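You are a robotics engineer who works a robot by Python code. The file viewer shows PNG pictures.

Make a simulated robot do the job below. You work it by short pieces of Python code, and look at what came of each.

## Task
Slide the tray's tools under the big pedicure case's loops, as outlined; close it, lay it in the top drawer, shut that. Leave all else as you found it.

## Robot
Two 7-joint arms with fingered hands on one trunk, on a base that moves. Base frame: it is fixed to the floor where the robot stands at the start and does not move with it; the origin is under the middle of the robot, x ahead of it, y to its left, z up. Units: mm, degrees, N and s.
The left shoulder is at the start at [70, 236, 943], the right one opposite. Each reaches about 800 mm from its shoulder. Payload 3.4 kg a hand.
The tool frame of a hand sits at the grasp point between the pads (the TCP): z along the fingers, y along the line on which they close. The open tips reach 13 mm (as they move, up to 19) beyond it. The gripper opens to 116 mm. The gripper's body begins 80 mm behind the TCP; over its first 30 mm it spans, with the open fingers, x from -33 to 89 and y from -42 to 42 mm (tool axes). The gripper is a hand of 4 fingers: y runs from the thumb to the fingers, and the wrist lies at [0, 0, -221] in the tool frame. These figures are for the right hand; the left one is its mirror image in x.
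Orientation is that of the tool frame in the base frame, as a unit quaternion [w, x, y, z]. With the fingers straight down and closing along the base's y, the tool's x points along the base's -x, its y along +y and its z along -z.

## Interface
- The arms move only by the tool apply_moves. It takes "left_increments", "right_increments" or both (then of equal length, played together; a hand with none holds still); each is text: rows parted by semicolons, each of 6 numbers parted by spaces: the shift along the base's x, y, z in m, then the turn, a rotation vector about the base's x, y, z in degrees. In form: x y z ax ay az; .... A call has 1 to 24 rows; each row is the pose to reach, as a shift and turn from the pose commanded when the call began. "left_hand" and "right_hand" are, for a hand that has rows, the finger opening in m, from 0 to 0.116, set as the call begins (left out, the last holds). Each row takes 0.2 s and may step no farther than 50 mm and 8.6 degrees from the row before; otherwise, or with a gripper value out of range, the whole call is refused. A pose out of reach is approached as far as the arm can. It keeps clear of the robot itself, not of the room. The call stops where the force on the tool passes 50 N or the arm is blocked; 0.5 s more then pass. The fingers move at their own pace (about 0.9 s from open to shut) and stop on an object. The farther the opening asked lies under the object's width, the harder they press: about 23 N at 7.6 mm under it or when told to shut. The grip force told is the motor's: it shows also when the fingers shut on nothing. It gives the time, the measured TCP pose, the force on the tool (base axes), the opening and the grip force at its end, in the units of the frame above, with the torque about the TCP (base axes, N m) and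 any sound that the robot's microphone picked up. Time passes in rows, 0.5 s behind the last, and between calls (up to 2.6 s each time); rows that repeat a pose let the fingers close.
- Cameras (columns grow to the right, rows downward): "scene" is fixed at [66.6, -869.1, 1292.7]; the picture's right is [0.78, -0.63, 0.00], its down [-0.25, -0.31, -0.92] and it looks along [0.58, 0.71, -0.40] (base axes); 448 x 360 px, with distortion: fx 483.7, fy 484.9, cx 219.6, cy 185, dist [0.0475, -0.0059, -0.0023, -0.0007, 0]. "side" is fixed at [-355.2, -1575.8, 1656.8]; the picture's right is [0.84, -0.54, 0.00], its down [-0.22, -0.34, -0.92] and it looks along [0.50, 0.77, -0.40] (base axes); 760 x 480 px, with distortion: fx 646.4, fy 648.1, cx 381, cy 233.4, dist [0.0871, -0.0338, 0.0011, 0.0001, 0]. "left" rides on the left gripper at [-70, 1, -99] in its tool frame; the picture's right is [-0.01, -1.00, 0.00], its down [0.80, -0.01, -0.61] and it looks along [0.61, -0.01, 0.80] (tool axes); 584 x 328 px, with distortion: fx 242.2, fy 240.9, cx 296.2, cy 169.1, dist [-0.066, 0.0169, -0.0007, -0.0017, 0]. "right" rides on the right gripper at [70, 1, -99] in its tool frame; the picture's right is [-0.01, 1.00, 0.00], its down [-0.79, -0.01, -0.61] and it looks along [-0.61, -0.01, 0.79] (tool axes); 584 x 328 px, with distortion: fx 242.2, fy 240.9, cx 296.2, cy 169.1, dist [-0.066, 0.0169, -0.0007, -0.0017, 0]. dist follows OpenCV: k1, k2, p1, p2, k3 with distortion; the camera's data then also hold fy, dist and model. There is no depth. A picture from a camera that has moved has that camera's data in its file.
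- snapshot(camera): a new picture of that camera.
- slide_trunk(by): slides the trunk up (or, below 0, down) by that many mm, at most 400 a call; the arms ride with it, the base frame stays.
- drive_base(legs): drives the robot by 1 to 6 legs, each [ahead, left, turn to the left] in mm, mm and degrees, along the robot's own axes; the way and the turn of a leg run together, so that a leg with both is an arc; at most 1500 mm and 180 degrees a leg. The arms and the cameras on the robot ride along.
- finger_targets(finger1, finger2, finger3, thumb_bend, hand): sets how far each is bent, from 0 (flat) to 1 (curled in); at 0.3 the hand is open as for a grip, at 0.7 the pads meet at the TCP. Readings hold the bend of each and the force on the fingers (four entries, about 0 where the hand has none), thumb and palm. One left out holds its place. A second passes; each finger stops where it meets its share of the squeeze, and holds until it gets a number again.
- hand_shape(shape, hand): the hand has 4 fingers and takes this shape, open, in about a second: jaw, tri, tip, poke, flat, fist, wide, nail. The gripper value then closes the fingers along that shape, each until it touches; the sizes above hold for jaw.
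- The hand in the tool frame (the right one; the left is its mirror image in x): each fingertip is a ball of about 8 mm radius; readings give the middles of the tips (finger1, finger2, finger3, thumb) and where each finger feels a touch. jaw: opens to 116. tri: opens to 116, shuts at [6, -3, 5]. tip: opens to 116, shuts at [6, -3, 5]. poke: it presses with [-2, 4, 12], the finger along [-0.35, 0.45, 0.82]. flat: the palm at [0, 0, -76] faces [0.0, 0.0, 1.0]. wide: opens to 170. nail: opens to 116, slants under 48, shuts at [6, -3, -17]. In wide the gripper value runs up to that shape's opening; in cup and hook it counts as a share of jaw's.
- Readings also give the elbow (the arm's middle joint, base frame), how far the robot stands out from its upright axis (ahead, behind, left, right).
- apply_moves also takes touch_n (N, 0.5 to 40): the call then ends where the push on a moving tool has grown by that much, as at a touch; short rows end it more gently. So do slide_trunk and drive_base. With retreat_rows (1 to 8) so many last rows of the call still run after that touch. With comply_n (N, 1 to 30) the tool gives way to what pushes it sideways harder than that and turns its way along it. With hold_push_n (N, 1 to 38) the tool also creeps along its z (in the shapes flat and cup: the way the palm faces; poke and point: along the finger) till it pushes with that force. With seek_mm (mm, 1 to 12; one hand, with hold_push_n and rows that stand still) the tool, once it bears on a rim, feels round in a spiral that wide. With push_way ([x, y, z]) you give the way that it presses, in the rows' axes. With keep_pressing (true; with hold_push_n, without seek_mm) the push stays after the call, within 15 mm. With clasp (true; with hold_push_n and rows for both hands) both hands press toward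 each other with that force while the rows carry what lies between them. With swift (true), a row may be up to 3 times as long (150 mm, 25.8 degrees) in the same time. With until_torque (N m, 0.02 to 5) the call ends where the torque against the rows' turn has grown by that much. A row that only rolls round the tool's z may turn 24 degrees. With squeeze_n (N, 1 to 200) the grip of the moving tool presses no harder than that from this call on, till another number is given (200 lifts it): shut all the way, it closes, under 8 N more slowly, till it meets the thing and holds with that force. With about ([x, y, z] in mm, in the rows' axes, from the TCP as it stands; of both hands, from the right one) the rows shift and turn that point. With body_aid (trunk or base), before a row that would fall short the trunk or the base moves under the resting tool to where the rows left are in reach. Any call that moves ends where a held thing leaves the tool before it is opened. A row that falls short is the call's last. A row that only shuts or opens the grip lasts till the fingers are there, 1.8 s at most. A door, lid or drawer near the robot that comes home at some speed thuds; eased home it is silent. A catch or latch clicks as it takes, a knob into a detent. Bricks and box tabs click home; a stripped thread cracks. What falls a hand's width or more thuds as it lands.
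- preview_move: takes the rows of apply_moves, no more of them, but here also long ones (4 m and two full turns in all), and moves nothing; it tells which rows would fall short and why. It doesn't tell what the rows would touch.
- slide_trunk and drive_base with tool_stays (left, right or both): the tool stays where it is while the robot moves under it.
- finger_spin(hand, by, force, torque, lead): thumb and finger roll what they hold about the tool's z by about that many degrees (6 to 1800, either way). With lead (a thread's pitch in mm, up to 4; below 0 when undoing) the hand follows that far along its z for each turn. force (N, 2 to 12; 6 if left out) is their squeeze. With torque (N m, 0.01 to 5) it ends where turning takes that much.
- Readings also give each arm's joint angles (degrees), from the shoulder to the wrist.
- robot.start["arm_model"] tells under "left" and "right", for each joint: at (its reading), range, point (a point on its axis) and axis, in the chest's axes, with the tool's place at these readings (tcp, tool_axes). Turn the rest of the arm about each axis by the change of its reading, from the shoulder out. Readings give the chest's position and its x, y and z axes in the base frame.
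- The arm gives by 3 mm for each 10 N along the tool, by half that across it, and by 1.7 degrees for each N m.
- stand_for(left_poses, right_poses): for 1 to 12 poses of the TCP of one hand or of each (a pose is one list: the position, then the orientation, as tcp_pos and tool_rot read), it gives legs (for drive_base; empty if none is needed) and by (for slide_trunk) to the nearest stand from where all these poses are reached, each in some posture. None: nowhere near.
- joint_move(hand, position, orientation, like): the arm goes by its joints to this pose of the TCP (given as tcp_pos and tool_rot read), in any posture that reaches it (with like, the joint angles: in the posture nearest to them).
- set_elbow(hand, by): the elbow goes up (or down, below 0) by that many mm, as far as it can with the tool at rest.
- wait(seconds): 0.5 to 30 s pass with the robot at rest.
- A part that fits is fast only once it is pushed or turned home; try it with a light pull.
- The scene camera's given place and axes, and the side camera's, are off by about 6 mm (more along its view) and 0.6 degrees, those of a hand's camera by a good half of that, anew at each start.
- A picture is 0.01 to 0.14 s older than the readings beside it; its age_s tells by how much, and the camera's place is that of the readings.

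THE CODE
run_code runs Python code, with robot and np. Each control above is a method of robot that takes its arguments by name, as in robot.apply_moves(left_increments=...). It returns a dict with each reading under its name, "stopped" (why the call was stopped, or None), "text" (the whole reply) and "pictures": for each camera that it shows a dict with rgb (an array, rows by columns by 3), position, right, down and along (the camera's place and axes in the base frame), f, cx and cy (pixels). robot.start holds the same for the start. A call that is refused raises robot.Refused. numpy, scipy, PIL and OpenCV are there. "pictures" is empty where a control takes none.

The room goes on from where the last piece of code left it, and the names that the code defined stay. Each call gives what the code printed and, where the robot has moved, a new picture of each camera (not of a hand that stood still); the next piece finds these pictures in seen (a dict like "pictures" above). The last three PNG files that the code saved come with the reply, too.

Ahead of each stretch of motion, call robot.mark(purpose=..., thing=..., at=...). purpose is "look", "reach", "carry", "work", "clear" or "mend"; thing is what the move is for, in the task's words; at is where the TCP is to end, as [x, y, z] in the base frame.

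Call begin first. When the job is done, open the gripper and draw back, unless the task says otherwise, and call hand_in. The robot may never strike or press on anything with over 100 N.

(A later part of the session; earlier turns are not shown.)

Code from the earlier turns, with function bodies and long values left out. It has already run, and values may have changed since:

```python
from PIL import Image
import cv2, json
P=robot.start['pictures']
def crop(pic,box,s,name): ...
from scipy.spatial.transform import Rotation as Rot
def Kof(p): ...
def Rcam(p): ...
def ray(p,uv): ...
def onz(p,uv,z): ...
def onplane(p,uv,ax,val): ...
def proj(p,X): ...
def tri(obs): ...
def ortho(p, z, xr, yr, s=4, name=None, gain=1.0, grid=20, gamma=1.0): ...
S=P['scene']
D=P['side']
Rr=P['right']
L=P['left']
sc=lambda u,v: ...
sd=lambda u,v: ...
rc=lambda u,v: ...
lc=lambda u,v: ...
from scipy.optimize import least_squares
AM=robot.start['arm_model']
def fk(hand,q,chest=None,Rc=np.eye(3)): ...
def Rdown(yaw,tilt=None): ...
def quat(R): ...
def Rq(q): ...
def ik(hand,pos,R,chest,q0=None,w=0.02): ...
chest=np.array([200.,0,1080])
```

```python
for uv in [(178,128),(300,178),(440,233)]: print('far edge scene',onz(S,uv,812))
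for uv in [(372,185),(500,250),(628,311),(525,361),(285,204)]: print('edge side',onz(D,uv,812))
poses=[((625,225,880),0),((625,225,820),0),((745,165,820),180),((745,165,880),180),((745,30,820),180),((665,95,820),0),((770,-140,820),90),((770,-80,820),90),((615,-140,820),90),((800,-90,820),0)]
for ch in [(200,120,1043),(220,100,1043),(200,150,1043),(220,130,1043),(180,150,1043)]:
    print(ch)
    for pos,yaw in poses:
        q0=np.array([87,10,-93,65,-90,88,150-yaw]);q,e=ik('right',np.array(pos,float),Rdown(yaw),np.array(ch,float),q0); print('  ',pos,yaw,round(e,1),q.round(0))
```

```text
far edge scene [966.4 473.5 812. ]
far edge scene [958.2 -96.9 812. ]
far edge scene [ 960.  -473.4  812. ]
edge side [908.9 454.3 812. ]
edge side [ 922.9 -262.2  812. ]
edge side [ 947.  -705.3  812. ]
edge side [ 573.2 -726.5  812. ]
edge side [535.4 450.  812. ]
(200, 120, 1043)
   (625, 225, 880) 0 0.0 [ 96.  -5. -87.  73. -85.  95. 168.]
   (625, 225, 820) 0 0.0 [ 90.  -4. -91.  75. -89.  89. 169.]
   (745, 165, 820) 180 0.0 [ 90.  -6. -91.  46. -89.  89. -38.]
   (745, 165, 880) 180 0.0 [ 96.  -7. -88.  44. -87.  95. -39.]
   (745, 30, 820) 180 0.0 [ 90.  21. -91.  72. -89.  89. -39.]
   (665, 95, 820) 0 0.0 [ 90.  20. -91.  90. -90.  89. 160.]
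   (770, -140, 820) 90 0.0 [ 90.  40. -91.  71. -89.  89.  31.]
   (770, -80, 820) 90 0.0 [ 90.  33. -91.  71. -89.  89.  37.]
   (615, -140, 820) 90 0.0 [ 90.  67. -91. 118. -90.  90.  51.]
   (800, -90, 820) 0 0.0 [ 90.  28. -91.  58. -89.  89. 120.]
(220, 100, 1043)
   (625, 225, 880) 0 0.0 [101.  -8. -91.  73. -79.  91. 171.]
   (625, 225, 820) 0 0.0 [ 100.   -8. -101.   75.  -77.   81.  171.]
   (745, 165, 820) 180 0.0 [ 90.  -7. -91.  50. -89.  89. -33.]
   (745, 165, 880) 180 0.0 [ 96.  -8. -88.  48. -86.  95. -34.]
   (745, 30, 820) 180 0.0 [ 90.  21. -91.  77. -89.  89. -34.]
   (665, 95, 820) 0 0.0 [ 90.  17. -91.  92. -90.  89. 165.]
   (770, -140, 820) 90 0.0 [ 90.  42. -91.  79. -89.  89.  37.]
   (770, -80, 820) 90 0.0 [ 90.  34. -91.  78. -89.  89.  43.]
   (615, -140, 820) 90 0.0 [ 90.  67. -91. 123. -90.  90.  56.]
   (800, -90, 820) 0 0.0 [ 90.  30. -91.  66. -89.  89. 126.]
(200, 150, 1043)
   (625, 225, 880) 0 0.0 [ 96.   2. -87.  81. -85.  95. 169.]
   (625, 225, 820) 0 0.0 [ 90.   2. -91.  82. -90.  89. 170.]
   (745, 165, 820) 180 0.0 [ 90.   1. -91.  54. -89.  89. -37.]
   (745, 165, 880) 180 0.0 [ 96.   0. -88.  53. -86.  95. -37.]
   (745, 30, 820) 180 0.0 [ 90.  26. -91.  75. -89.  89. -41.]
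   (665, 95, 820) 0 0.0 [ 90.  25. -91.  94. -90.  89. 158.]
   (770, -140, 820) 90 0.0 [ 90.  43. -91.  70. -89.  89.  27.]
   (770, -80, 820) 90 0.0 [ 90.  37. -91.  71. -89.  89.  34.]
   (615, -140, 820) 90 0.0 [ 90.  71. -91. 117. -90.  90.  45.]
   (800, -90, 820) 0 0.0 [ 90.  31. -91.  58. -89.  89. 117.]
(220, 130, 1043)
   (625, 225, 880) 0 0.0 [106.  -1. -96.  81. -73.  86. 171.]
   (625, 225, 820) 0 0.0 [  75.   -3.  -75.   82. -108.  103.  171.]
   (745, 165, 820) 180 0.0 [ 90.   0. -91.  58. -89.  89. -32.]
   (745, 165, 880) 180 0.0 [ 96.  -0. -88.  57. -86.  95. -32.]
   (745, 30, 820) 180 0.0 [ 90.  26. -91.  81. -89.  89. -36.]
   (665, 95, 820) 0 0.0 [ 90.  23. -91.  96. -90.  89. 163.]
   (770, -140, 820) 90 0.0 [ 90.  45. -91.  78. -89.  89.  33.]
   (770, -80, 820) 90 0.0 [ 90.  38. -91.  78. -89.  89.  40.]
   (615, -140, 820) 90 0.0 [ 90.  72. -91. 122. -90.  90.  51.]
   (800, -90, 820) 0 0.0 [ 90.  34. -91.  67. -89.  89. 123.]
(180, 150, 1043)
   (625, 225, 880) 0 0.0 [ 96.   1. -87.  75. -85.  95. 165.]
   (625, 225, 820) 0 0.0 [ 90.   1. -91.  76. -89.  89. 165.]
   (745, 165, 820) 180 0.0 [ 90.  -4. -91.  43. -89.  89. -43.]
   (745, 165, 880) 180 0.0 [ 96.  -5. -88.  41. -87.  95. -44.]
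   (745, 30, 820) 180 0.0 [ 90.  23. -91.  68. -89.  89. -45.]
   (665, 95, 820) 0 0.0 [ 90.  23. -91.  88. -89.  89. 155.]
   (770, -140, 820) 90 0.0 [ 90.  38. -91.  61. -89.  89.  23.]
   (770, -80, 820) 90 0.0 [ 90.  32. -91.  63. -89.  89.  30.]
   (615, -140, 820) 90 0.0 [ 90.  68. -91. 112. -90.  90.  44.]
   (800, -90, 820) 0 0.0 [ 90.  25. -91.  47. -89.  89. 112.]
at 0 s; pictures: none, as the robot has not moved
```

```python
LOG=[]
def show(r,h='right'):
    global last
    last=r
    print('t',r['t'],'stopped:',r['stopped'])
    for hh in ([h] if h!='both' else ['left','right']):
        R=Rq(r[hh+'_tool_rot']); e=Rot.from_matrix(R@np.diag([-1.,1,-1])).as_euler('ZYX',degrees=True)
        print(hh,'pos',np.array(r[hh+'_tcp_pos']),'ypr',e,'F',r[hh+'_force'],'T',r[hh+'_wrist_torque'],'gap',r[hh+'_finger_gap'],'grip',r[hh+'_grip_force'])
        print('   ff',r[hh+'_finger forces'],'tips',r[hh+'_fingertips'],'q',r[hh+'_joint angles'])
    std=('t:','left_','right_','trunk travel','robot x','stands out','chest ')
    for l in r['text'].split('\n'):
        if l.strip() and not l.startswith(std): print('  >',l)
robot.mark(purpose='reach',thing="the tray's tools",at=[562,-44,936])
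r=robot.slide_trunk(by=100,tool_stays='both'); show(r,'both')
r=robot.drive_base(legs=[[200,150,0]]); show(r,'both'); print(r['text'])
```

```text
t 2.1 stopped: None
left pos [571.  155.2 952.1] ypr [0.  0.1 0.1] F [-1.3, 0.6, -0.5] T [-0.04, 0.04, -0.04] gap 116.1 grip 0.1
   ff [0.0, 0.1, 0.0, 0.1, 0.0, 0.0] tips [[-19.2, 65.9, 5.0], [19.3, 65.9, 4.4], [18.8, -65.9, 6.4], [-19.1, -66.1, 5.1]] q [100.5, 24.0, -81.7, 62.8, -87.1, 105.5, -50.1]
right pos [ 362.5 -193.4  935.7] ypr [0.  0.1 0.1] F [-0.1, 0.7, -0.1] T [-0.01, 0.02, 0.04] gap 115.9 grip 0.0
   ff [0.0, 0.0, 0.1, 0.0, 0.1, 0.1] tips [[18.9, 65.5, 5.4], [-19.1, 66.0, 5.2], [-19.6, -65.3, 4.9], [18.5, -65.5, 5.4]] q [100.4, 59.2, -77.7, 125.5, -72.8, 103.8, 159.0]
t 4.6 stopped: None
left pos [769.7 306.5 953.9] ypr [-0.1  0.1  0.1] F [0.2, 0.4, -0.2] T [-0.01, 0.03, 0.01] gap 116.1 grip 0.1
   ff [0.0, 0.0, 0.0, 0.0, 0.0, 0.0] tips [[-19.2, 65.9, 5.0], [19.3, 65.9, 4.4], [18.8, -65.9, 6.4], [-19.1, -66.1, 5.1]] q [100.5, 24.0, -81.7, 62.8, -87.1, 105.5, -50.1]
right pos [562.5 -42.1 936.7] ypr [-0.1  0.1  0.1] F [-0.1, -0.2, -0.1] T [-0.02, 0.04, 0.02] gap 115.9 grip 0.0
   ff [0.0, 0.1, 0.1, 0.1, 0.0, 0.0] tips [[18.9, 65.5, 5.4], [-19.1, 66.0, 5.2], [-19.6, -65.3, 4.9], [18.5, -65.5, 5.4]] q [100.5, 59.2, -77.7, 125.6, -72.8, 103.8, 159.1]
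t: 4.6
left_tcp_pos: [769.7, 306.5, 953.9]
left_tool_rot: [-0.001, 0.001, 1.0, 0.001]
left_force: [0.2, 0.4, -0.2]
left_wrist_torque: [-0.01, 0.03, 0.01]
left_finger_gap: 116.1
left_grip_force: 0.1
left_shape: jaw
left_bend: [0.3, 0.3, 0.3, 0.3]
left_finger forces: [0.0, 0.0, 0.0, 0.0, 0.0, 0.0]
left_fingertips: [[-19.2, 65.9, 5.0], [19.3, 65.9, 4.4], [18.8, -65.9, 6.4], [-19.1, -66.1, 5.1]]
left_joint angles: [100.5, 24.0, -81.7, 62.8, -87.1, 105.5, -50.1]
left_elbow: [526.1, 474.3, 1094.2]
right_tcp_pos: [562.5, -42.1, 936.7]
right_tool_rot: [-0.001, 0.001, 1.0, 0.001]
right_force: [-0.1, -0.2, -0.1]
right_wrist_torque: [-0.02, 0.04, 0.02]
right_finger_gap: 115.9
right_grip_force: 0.0
right_shape: jaw
right_bend: [0.3, 0.3, 0.3, 0.3]
right_finger forces: [0.0, 0.1, 0.1, 0.1, 0.0, 0.0]
right_fingertips: [[18.9, 65.5, 5.4], [-19.1, 66.0, 5.2], [-19.6, -65.3, 4.9], [18.5, -65.5, 5.4]]
right_joint angles: [100.5, 59.2, -77.7, 125.6, -72.8, 103.8, 159.1]
right_elbow: [430.1, -306.2, 1078.9]
trunk travel left (down, up): [-549.0, 391.0]
robot x, y, heading: [200.2, 151.6, -0.2]
stands out: [667.0, 263.0, 390.0, 522.0]
chest position: [202.0, 149.9, 1041.6]
chest axes: [[1.0, -0.0016, -0.0026], [0.0016, 1.0, 0.0006], [0.0026, -0.0006, 1.0]]
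at 5 s; pictures: scene, right, left, side
```

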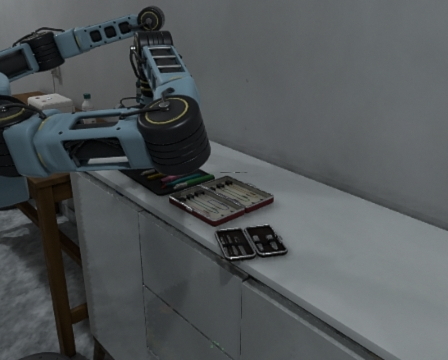

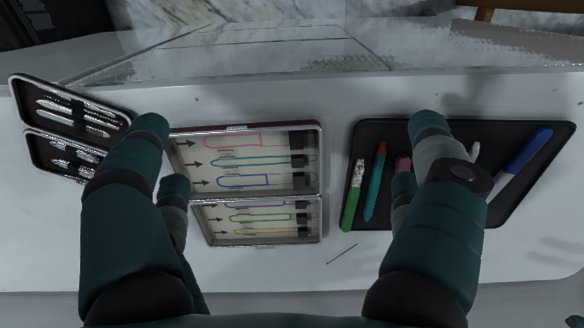

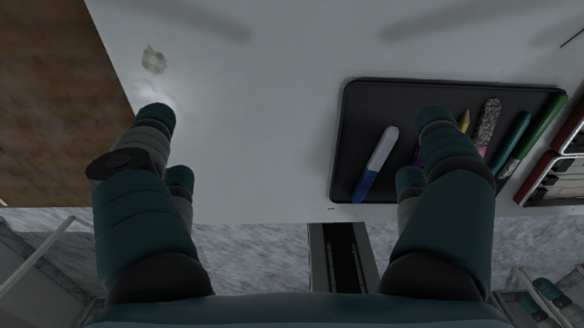

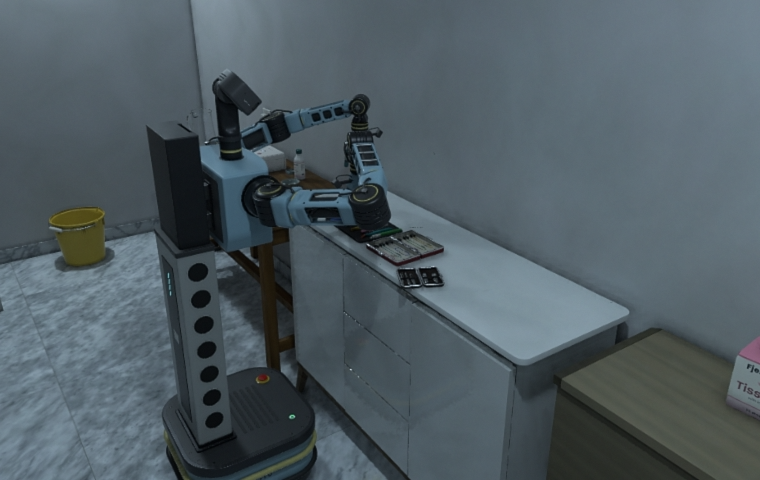

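```python
V1=dict(seen)
def enh(pic,box,s,name,gain=1.0,gamma=0.75):
    im=Image.fromarray(pic['rgb'] if isinstance(pic,dict) else pic).crop(box)
    im=np.array(im.resize((int(im.width*s),int(im.height*s)),Image.LANCZOS))/255.
    im=(np.clip(im**gamma*gain,0,1)*255).astype(np.uint8); Image.fromarray(im).save(name)
enh(V1['right'],(160,110,420,270),6,'a.png',1.3)
enh(V1['left'],(320,60,584,220),6,'b.png',1.3)
ortho(V1['right'],814,(580,800),(-190,110),5,'c.png',gain=1.5,gamma=.8)
```

```text
at 5 s; pictures: a.png, b.png, c.png
```

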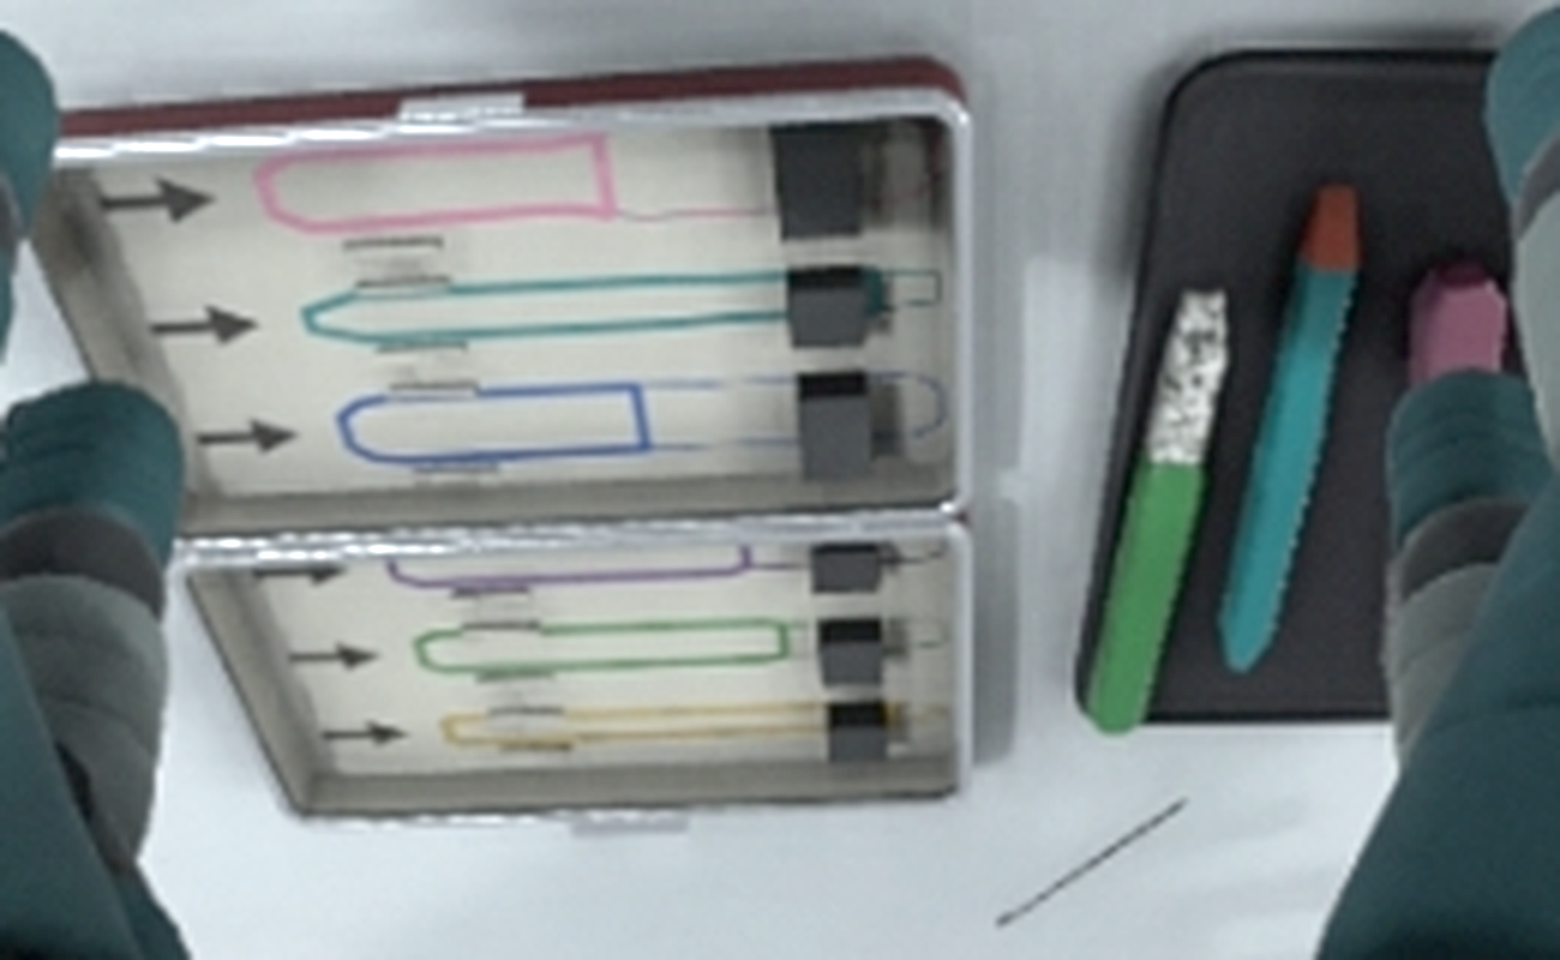

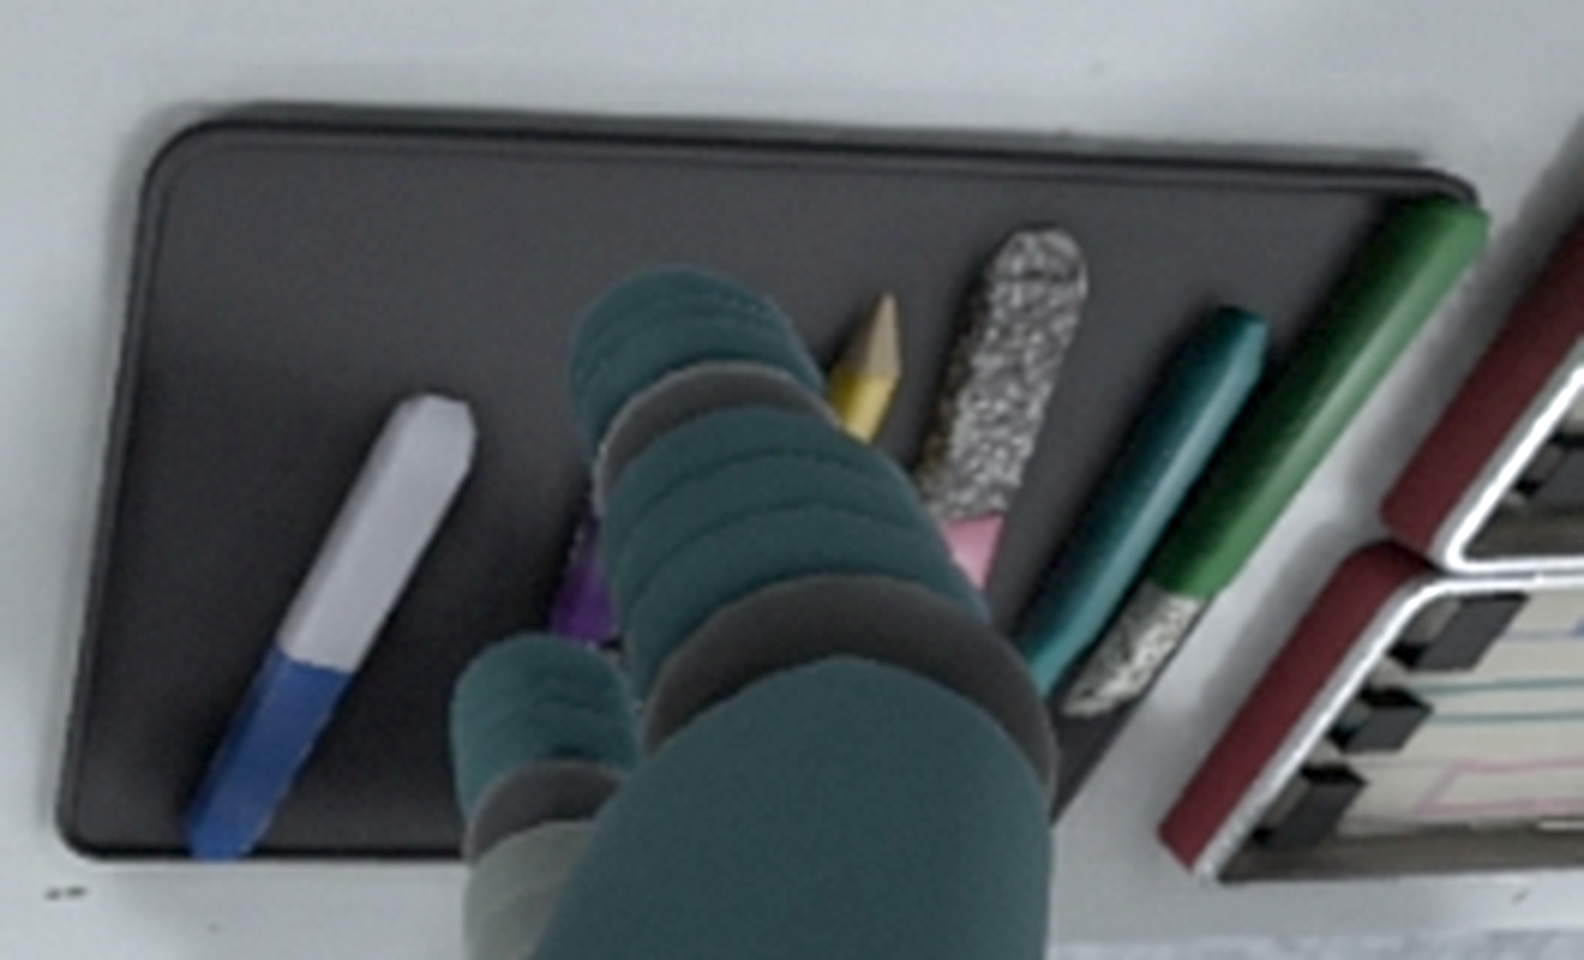

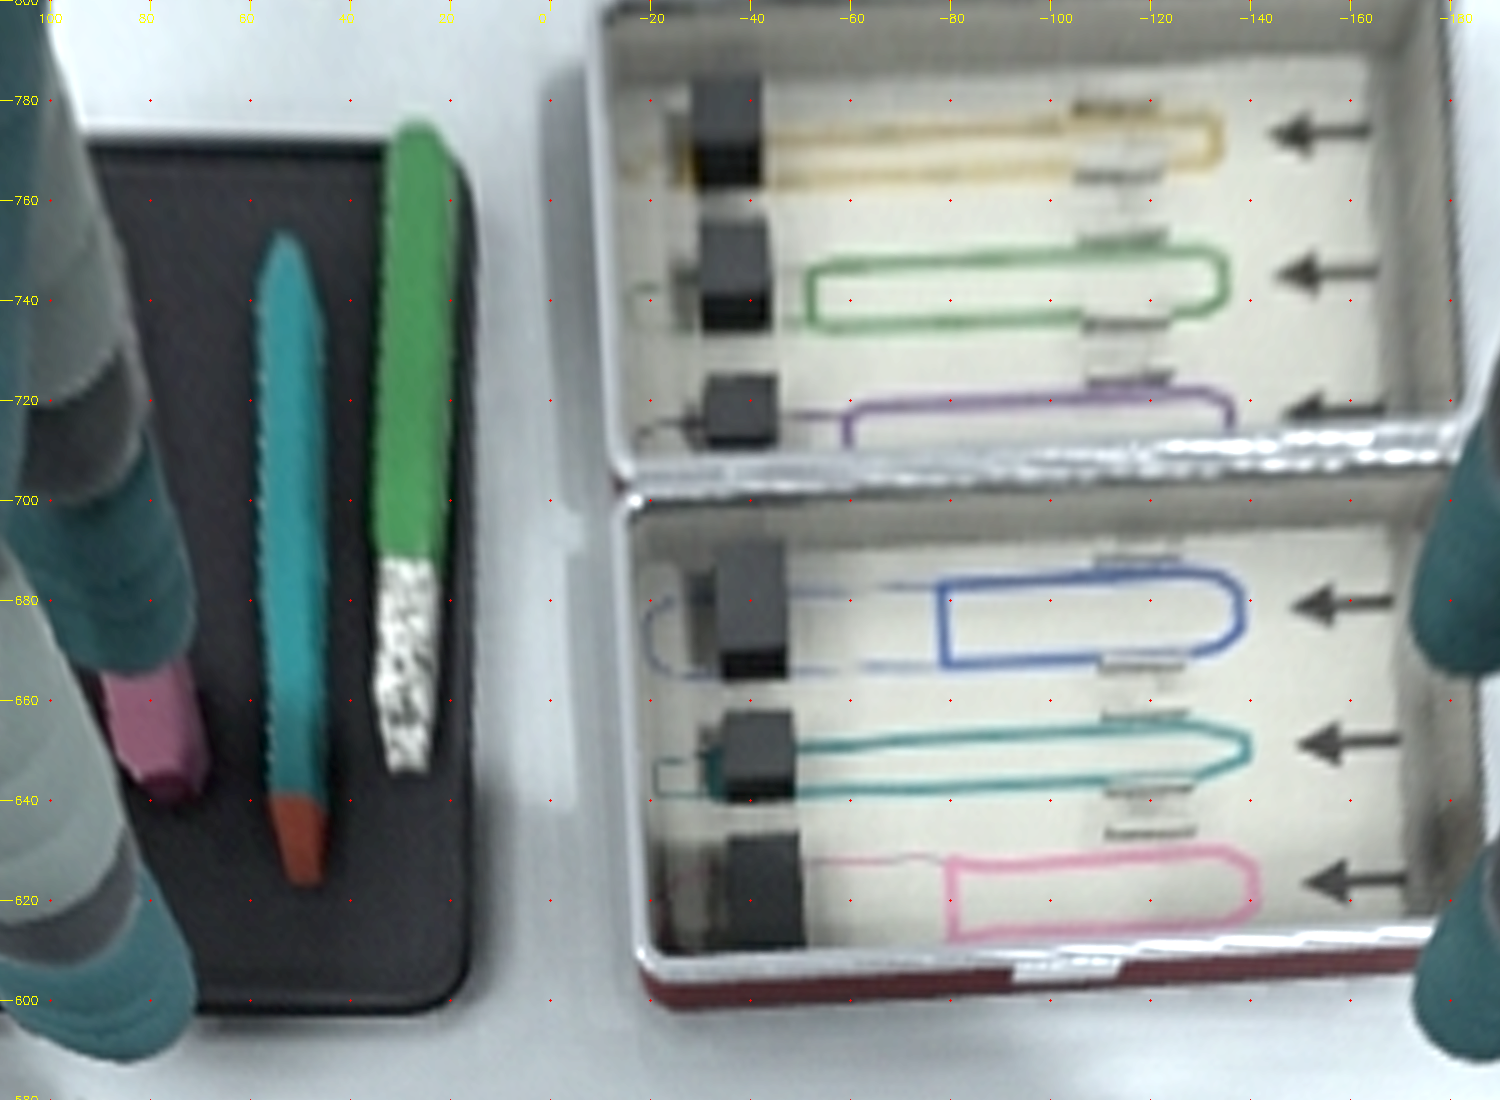

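```python
from scipy.spatial.transform import Slerp
from scipy.interpolate import PchipInterpolator
def pose(h='right',r=None):
    r=r or last; return np.array(r[h+'_tcp_pos'],float),Rq(r[h+'_tool_rot'])
def mkrows(h,wps,n=None,v=40,w=7.5,ease=True,hold=0,dense=False):
    """wps: list of (pos,R). smooth path from the present pose"""
    p0,R0=pose(h); Ps=[p0]+[np.array(a,float) for a,_ in wps]; Rs=[R0]
    for _,b in wps: Rs.append(Rs[-1] if b is None else b)
    seg=[max(np.linalg.norm(Ps[i+1]-Ps[i])/v,np.degrees(Rot.from_matrix(Rs[i+1]@Rs[i].T).magnitude())/w,1e-3) for i in range(len(wps))]
    T=np.r_[0,np.cumsum(seg)]
    if n is None: n=int(min(24-hold,max(1,np.ceil(T[-1]*(1.0 if not ease else 1.0)+(1.5 if ease else 0)))))
    u=np.arange(1,n+1)/n
    if ease and n>=4:
        vel=np.ones(n); vel[0]=0.55; vel[-1]=0.4; vel[-2]=0.8; u=np.cumsum(vel)/vel.sum()
    t=np.clip(u*T[-1],0,T[-1])
    pp=PchipInterpolator(T,np.array(Ps))(t) if len(wps)>1 else p0+np.outer(t/T[-1],Ps[1]-p0)
    RR=Slerp(T,Rot.from_matrix(np.array(Rs)))(t)
    rows=[np.r_[(pp[i]-p0)/1000,np.degrees((RR[i]*Rot.from_matrix(R0).inv()).as_rotvec())] for i in range(n)]
    rows+= [rows[-1]]*hold
    return rows
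def txt(rows): return '; '.join(' '.join('%.5f'%x for x in r) for r in rows)
VIEWS=[(robot.start['pictures']['right'],pose('right',robot.start)),(V1['right'],pose('right'))]
def mv(wps,h='right',gap=None,n=None,v=40,w=7.5,ease=True,hold=0,other=None,quiet=False,**kw):
    rows=mkrows(h,wps,n,v,w,ease,hold); a={h+'_increments':txt(rows)}
    if gap is not None: a[h+'_hand']=gap/1000
    if other is not None:
        o='left' if h=='right' else 'right'; a[o+'_increments']=txt(mkrows(o,other,len(rows)-hold,v,w,ease,hold))
    r=robot.apply_moves(**a,**kw)
    global last; last=r
    if not quiet: show(r,h if other is None else 'both')
    if 'right' in r['pictures'] and h=='right': VIEWS.append((r['pictures']['right'],pose('right',r))); print('view',len(VIEWS)-1)
    return r
def pv(wps,h='right',**k):
    r=robot.preview_move(**{h+'_increments':txt(mkrows(h,wps,**k))}); print(r['text'])
pv([((690,-125,885),Rdown(90))])
robot.mark(purpose='look',thing="the big pedicure case's loops",at=[690,-125,885])
r=robot.hand_shape(shape='tip',hand='right'); show(r)
r=mv([((690,-125,885),Rdown(90))],gap=30,other=[((700,430,960),None)])
```

```text
every row is in reach
right fingertips at the last pose, as now bent (base frame): [[623.0, -144.0, 880.0], [623.0, -106.0, 880.0], [755.0, -105.0, 880.0], [755.0, -143.0, 880.0]]
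t 5.5 stopped: None
right pos [563.  -42.1 936.5] ypr [-0.1  0.1  0.1] F [-0.7, 0.3, -0.1] T [-0.01, 0.01, -0.02] gap 115.9 grip 0.1
   ff [0.1, 0.0, 0.0, 0.0, 0.0, 0.1] tips [[18.9, 65.5, 5.4], [-19.1, 66.0, 5.2], [-19.6, -65.3, 4.9], [18.5, -65.5, 5.4]] q [100.5, 59.2, -77.7, 125.6, -72.8, 103.8, 159.0]
t 9.6 stopped: None
left pos [699.9 429.8 959.5] ypr [-0.1  0.1 -0. ] F [0.0, 0.8, 0.2] T [0.03, 0.02, -0.02] gap 116.1 grip 0.1
   ff [0.0, 0.1, 0.0, 0.0, 0.0, 0.0] tips [[-19.2, 65.9, 5.0], [19.3, 65.9, 4.4], [18.8, -65.9, 6.4], [-19.1, -66.1, 5.1]] q [104.0, 52.5, -83.6, 89.1, -81.5, 107.4, -51.6]
right pos [ 688.6 -124.2  885.7] ypr [89.8  0.1  0.1] F [0.4, 0.1, -0.6] T [-0.02, 0.01, -0.02] gap 29.8 grip 0.1
   ff [0.0, 0.0, 0.1, 0.1, 0.0, 0.0] tips [[19.1, 22.3, 5.0], [-18.8, 23.1, 5.3], [-19.0, -23.0, 4.9], [19.9, -22.9, 4.6]] q [92.4, 56.8, -80.8, 97.6, -87.5, 100.9, 41.2]
  > left joints allow a turn about the tool's z of: [120.0, -220.0]
  > right joints allow a turn about the tool's z of: [130.0, -210.0]
at 10 s; pictures: scene, right, left, side
```

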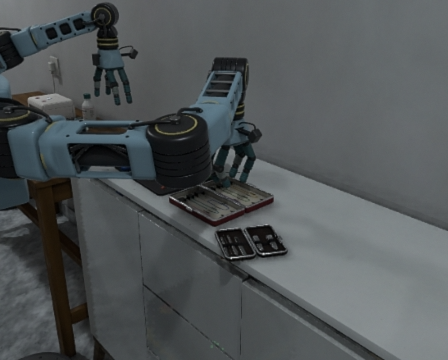

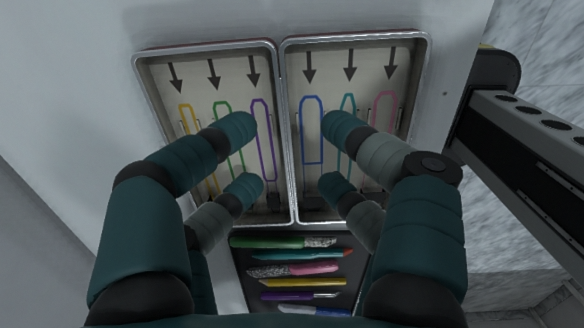

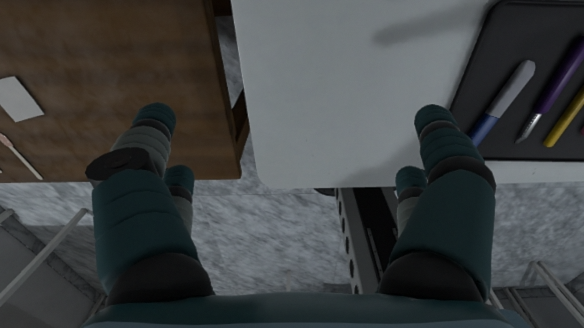

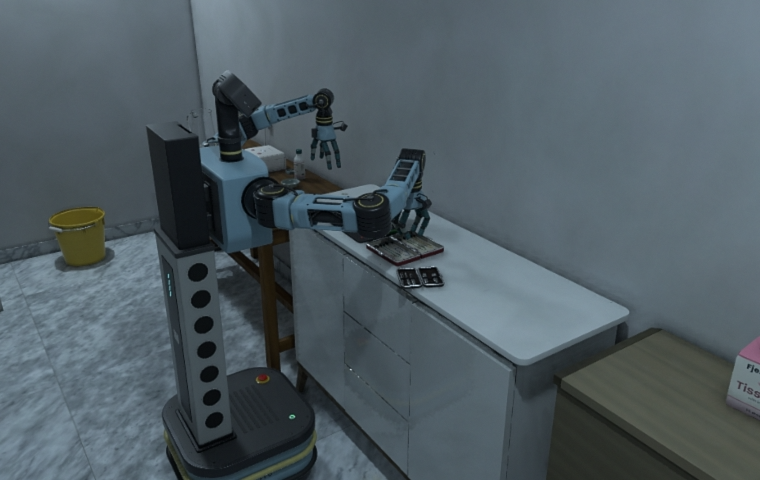

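```python
print(last['right_shape'],last['right_bend'])
V2=dict(seen); VIEWS.append((V2['right'],pose('right')))
enh(V2['right'],(120,20,450,240),4.8,'a.png',1.4)
enh(V2['right'],(210,170,390,328),7,'b.png',1.5)
enh(V2['scene'],(170,100,290,230),8,'c.png',1.4)
```

```text
tip [0.6, 0.6, 0.6, 0.6]
at 10 s; pictures: a.png, b.png, c.png
```

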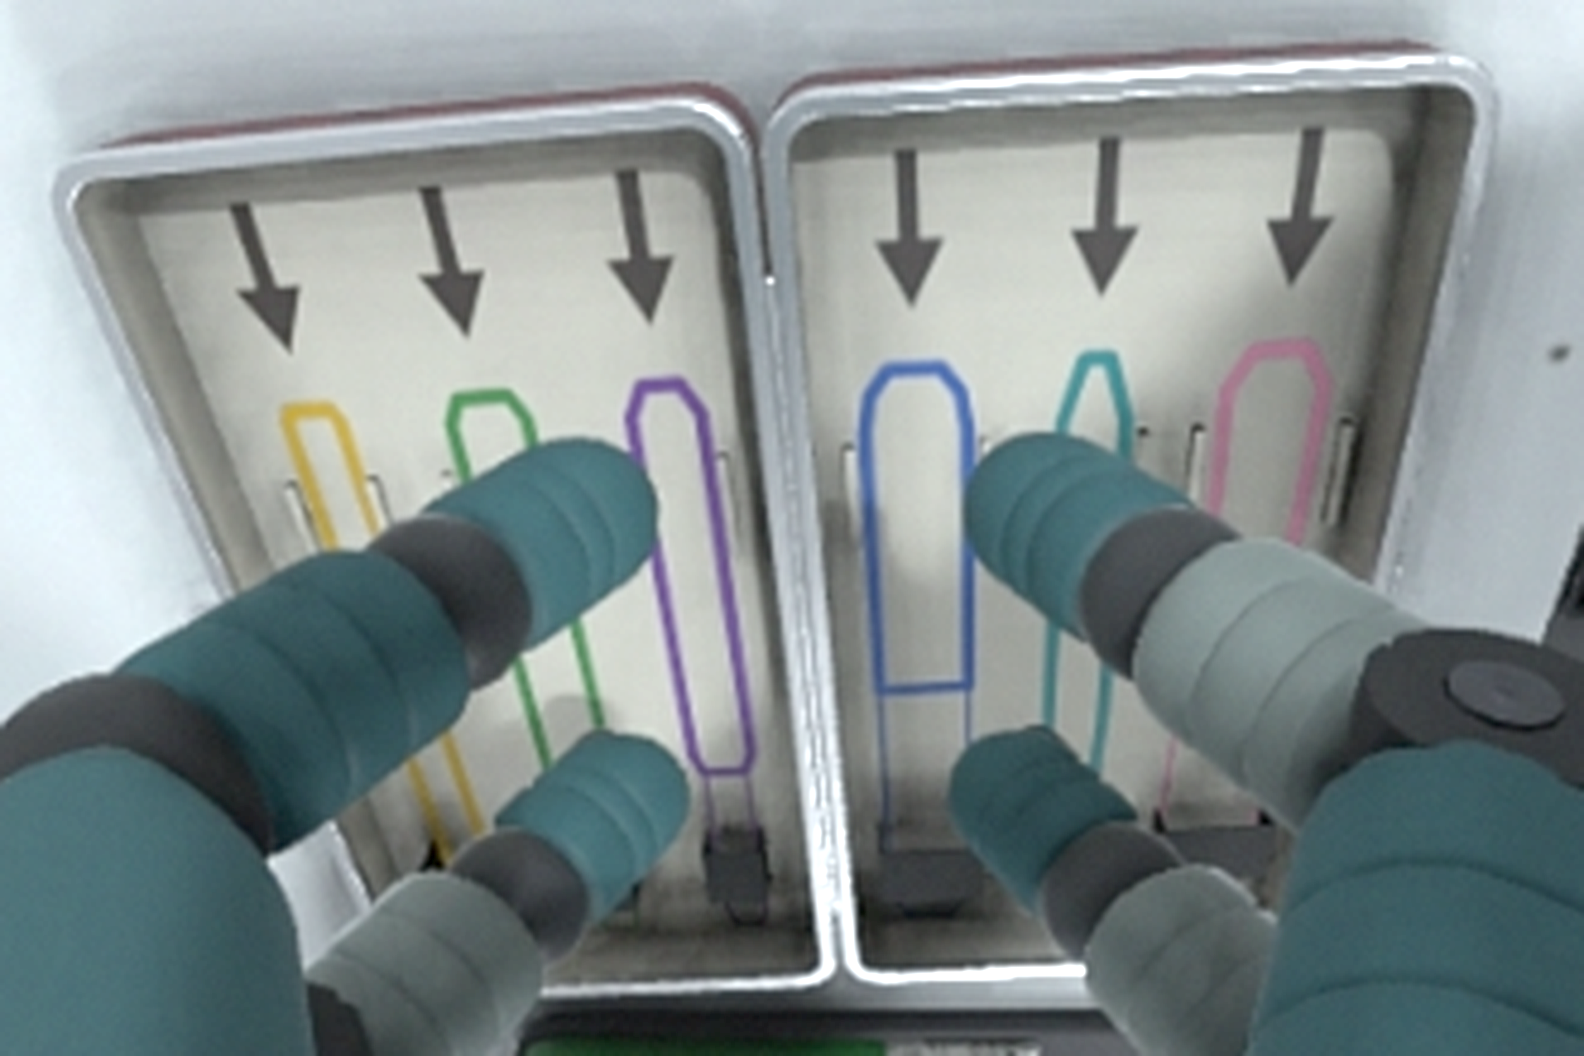

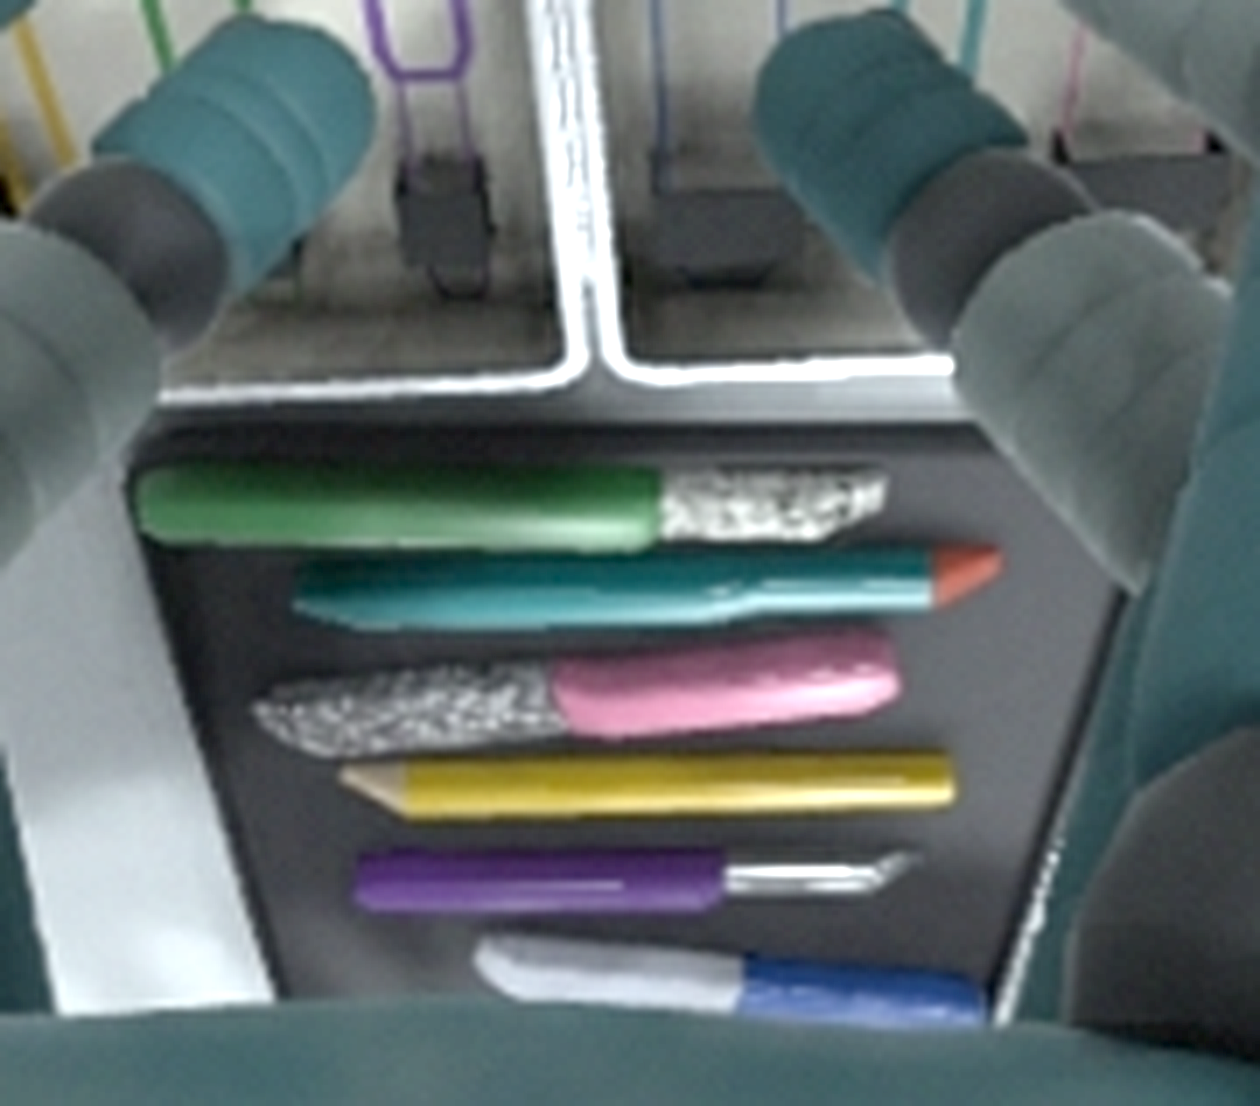

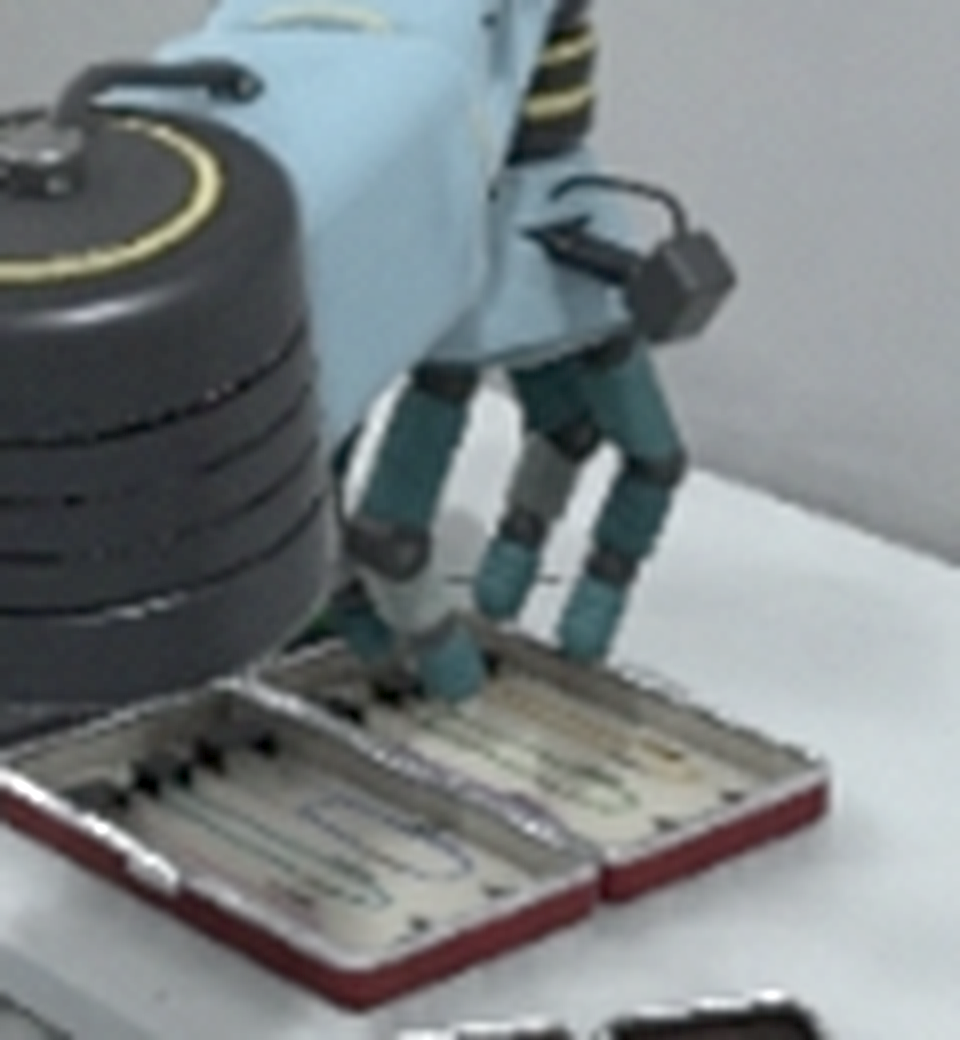

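```python
def cr(box,s): return lambda u,v:(box[0]+u/s-.5,box[1]+v/s-.5)
c2=cr((120,20),4.8); c1=cr((160,110),6); c2b=cr((210,170),7)
OBS={}
def ob(name,view,uv): OBS.setdefault(name,{})[view]=uv
for n,a,b in zip('ygubtp',[(290,352),(468,338),(651,324),(912,309),(1101,297),(1292,288)],[(240,204),(430,187),(626,171),(906,150),(1110,138),(1313,128)]):
    ob('f_at'+n,2,c2(*a)); ob('f_ab'+n,2,c2(*b))
for n,a,b in zip('ptbgy',[(216,199),(260,324),(298,435),(378,655),(407,733)],[(102,203),(150,329),(198,440),(290,658),(323,735)]):
    ob('f_at'+n,1,c1(*a)); ob('f_ab'+n,1,c1(*b))
for n,a in zip('tbgy',[(510,252),(510,282),(508,347),(507,370)]): ob('f_at'+n,0,rc(*a))
ob('f_bn',2,c2(969,686));ob('f_bf',2,c2(881,691));ob('f_bn',1,c1(637,386));ob('f_bf',1,c1(646,446));ob('f_bn',0,rc(654,268));ob('f_bf',0,rc(654,286))
ob('spot',2,c2(1558,353));ob('spot',0,rc(547,143))
g=V1['right']['rgb'].astype(float).mean(2); sub=g[94:106,191:203]; wv=np.clip(np.median(sub)-sub-4,0,None); yy,xx=np.mgrid[94:106,191:203]; sp=((wv*xx).sum()/wv.sum(),(wv*yy).sum()/wv.sum()); print(sp); ob('spot',1,sp)
ob('f_tt',2,c2(1098,357));ob('f_tt',1,c1(308,319))
ob('f_pt',2,c2(1281,348));ob('f_pt',1,c1(264,189))
ob('f_bt',2,c2(914,368));ob('f_bt',1,c1(345,427))
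ob('f_gt',2,c2(481,396));ob('f_gt',1,c1(422,652))
ob('f_yt',2,c2(309,409));ob('f_yt',1,c1(449,729))
ob('tealjoint',2,c2b(932,578)); ob('tealjoint',1,c1(1327,266))
CAL=np.zeros(6)
def corr(p,Rt,cal=None):
    cal=CAL if cal is None else cal
    q=dict(p); Rc=Rt@Rot.from_rotvec(np.radians(cal[3:])).as_matrix()@Rt.T@Rcam(p)
    q['position']=np.array(p['position'])+Rt@cal[:3]; q['right'],q['down'],q['along']=Rc.T; return q
def view(i,cal=None): p,(t,Rt)=VIEWS[i]; return corr(p,Rt,cal)
for i,(p,(t,Rt)) in enumerate(VIEWS): print(i,Rt.T@(p['position']-t),(Rt.T@Rcam(p)).round(4).tolist())
def BA(extra=None,sig=0.5,verbose=True):
    names=[n for n in OBS if len(OBS[n])>=2 or n.startswith('f_')]
    X0=[]
    for n in names:
        o=[(view(v),uv) for v,uv in OBS[n].items()]
        X0.append(tri(o)[0] if len(o)>1 else onz(*o[0],813))
    nv=len(VIEWS); used=sorted({v for n in names for v in OBS[n]})
    def f(x):
        cal=x[:6]; zf=x[6]; dv=x[7:7+6*len(used)].reshape(-1,6); X=x[7+6*len(used):].reshape(-1,3)
        vs={v:view(v,cal+dv[k]) for k,v in enumerate(used)}
        res=[cal[:3]/2.5,cal[3:]/0.35,(dv[:,:3]/0.4).ravel(),(dv[:,3:]/0.08).ravel()]
        for n,Xi in zip(names,X):
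            for v,uv in OBS[n].items(): res.append((proj(vs[v],Xi)[0]-uv)/sig)
            if n.startswith('f_'): res.append([(Xi[2]-zf)/0.2])
        if extra: res.append(extra(cal))
        return np.concatenate(res)
    x0=np.r_[CAL,813,np.zeros(6*len(used)),np.ravel(X0)]
    r=least_squares(f,x0,loss='soft_l1'); J=r.jac; sd=np.sqrt(np.diag(np.linalg.inv(J.T@J)))
    X=dict(zip(names,r.x[7+6*len(used):].reshape(-1,3)))
    if verbose:
        print('cal',r.x[:6].round(2).tolist(),'sd',sd[:6].round(2).tolist(),'zf',r.x[6],sd[6],'rms',np.sqrt(np.mean(r.fun**2)))
        print(r.x[7:7+6*len(used)].reshape(-1,6).round(2).tolist())
    return r.x[:6],r.x[6],X
cal,zf,X=BA()
for n in X: print(n,X[n])
```

```text
(np.float64(196.43913435527503), np.float64(99.15193868349866))
0 [  68.7    1.3 -100.2] [[-0.0081, -0.7945, -0.6072], [1.0, -0.0067, -0.0046], [-0.0004, -0.6072, 0.7945]]
1 [ 69.8   0.5 -98.4] [[-0.0088, -0.7961, -0.6051], [1.0, -0.0071, -0.0052], [-0.0001, -0.6051, 0.7961]]
2 [ 70.    2.4 -98.3] [[-0.0077, -0.7957, -0.6056], [1.0, -0.0052, -0.0058], [0.0015, -0.6057, 0.7957]]
cal [0.7, 3.55, 0.0, 0.12, 0.27, -0.0] sd [1.25, 1.26, 2.5, 0.24, 0.15, 0.23] zf 816.2169190085829 2.869482052355439 rms 0.46279252369063306
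[[0.0, -0.05, 0.14, 0.02, 0.05, 0.0], [-0.02, 0.08, 0.06, -0.0, 0.0, -0.04], [0.04, 0.02, -0.22, -0.01, -0.03, 0.03]]
f_aty [ 766.3 -137.8  816.3]
f_aby [ 767.3 -158.7  816.2]
f_atg [ 739.1 -139.2  816.3]
f_abg [ 740.2 -160.2  816.2]
f_atu [ 712.  -140.6  816.2]
f_abu [ 713.1 -161.6  816.2]
f_atb [ 674.2 -142.5  816.2]
f_abb [ 675.4 -163.7  816.2]
f_att [ 647.2 -144.   816.2]
f_abt [ 648.2 -165.2  816.2]
f_atp [ 619.8 -145.3  816.3]
f_abp [ 621.  -166.5  816.2]
f_bn [662.8 -75.  816.2]
f_bf [678.3 -74.2 816.2]
spot [ 574.3 -134.3  811.7]
f_tt [ 646.5 -134.9  816.2]
f_pt [ 619.3 -136.4  816.2]
f_bt [ 673.6 -133.4  816.2]
f_gt [ 738.9 -130.   816.2]
f_yt [ 765.9 -128.6  816.2]
tealjoint [632.4  49.9 821.3]
at 10 s; pictures: none, as the robot has not moved
```

```python
RCN=np.array([[-0.0082,-0.7954,-0.606],[1,-0.0063,-0.0052],[0.0003,-0.606,0.7954]]); u_,_,v_=np.linalg.svd(RCN); RCN=u_@v_
def toolcam(p,cal=None):
    q=dict(p); q['position']=np.array([70,1,-99.]); q['right'],q['down'],q['along']=RCN.T
    return corr(q,np.eye(3),cal)
def ball(pc,c,r=8,n=60):
    d=np.array(c,float)-pc['position']; L_=np.linalg.norm(d); d/=L_; a=np.cross(d,[0,1,0.]);a/=np.linalg.norm(a);b=np.cross(d,a)
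    th=np.linspace(0,2*np.pi,n); rr=r*L_/np.sqrt(L_*L_-r*r)
    return proj(pc,np.array(c)+rr*(np.outer(np.cos(th),a)+np.outer(np.sin(th),b)))
def overlay(pic,box,s,curves,name,gain=1.4,gamma=.75):
    im=Image.fromarray(pic['rgb']).crop(box); im=np.array(im.resize((int(im.width*s),int(im.height*s)),Image.LANCZOS))/255.
    im=(np.clip(im**gamma*gain,0,1)*255).astype(np.uint8).copy()
    for uv,col in curves:
        uv=np.atleast_2d(uv); q=np.round(((uv-np.array(box[:2])+.5)*s-.5)*8).astype(np.int32)
        if len(q)==1: cv2.circle(im,tuple(int(a) for a in q[0]),24,col,-1,cv2.LINE_AA,3)
        else: cv2.polylines(im,[q],False,col,1,cv2.LINE_AA,3)
    Image.fromarray(im).save(name)
tips2=[[19,23,5],[-19,23,5],[-19,-23,5],[19,-23,5]]
cv=[(ball(toolcam(V2['right'],np.zeros(6)),c),(255,0,0)) for c in tips2]+[(ball(toolcam(V2['right'],cal),c),(255,255,0)) for c in tips2]
overlay(V2['right'],(200,95,390,230),8,cv,'a.png')
tips1=[[19,66,5],[-19,66,5],[-19,-66,5],[19,-66,5]]
cv=[(ball(toolcam(V2['right'],np.zeros(6)),c),(255,0,0)) for c in tips1]+[(ball(toolcam(V2['right'],cal),c),(255,255,0)) for c in tips1]
overlay(P['right'],(110,95,470,230),4.4,cv,'b.png')
```

```text
at 10 s; pictures: a.png, b.png
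```

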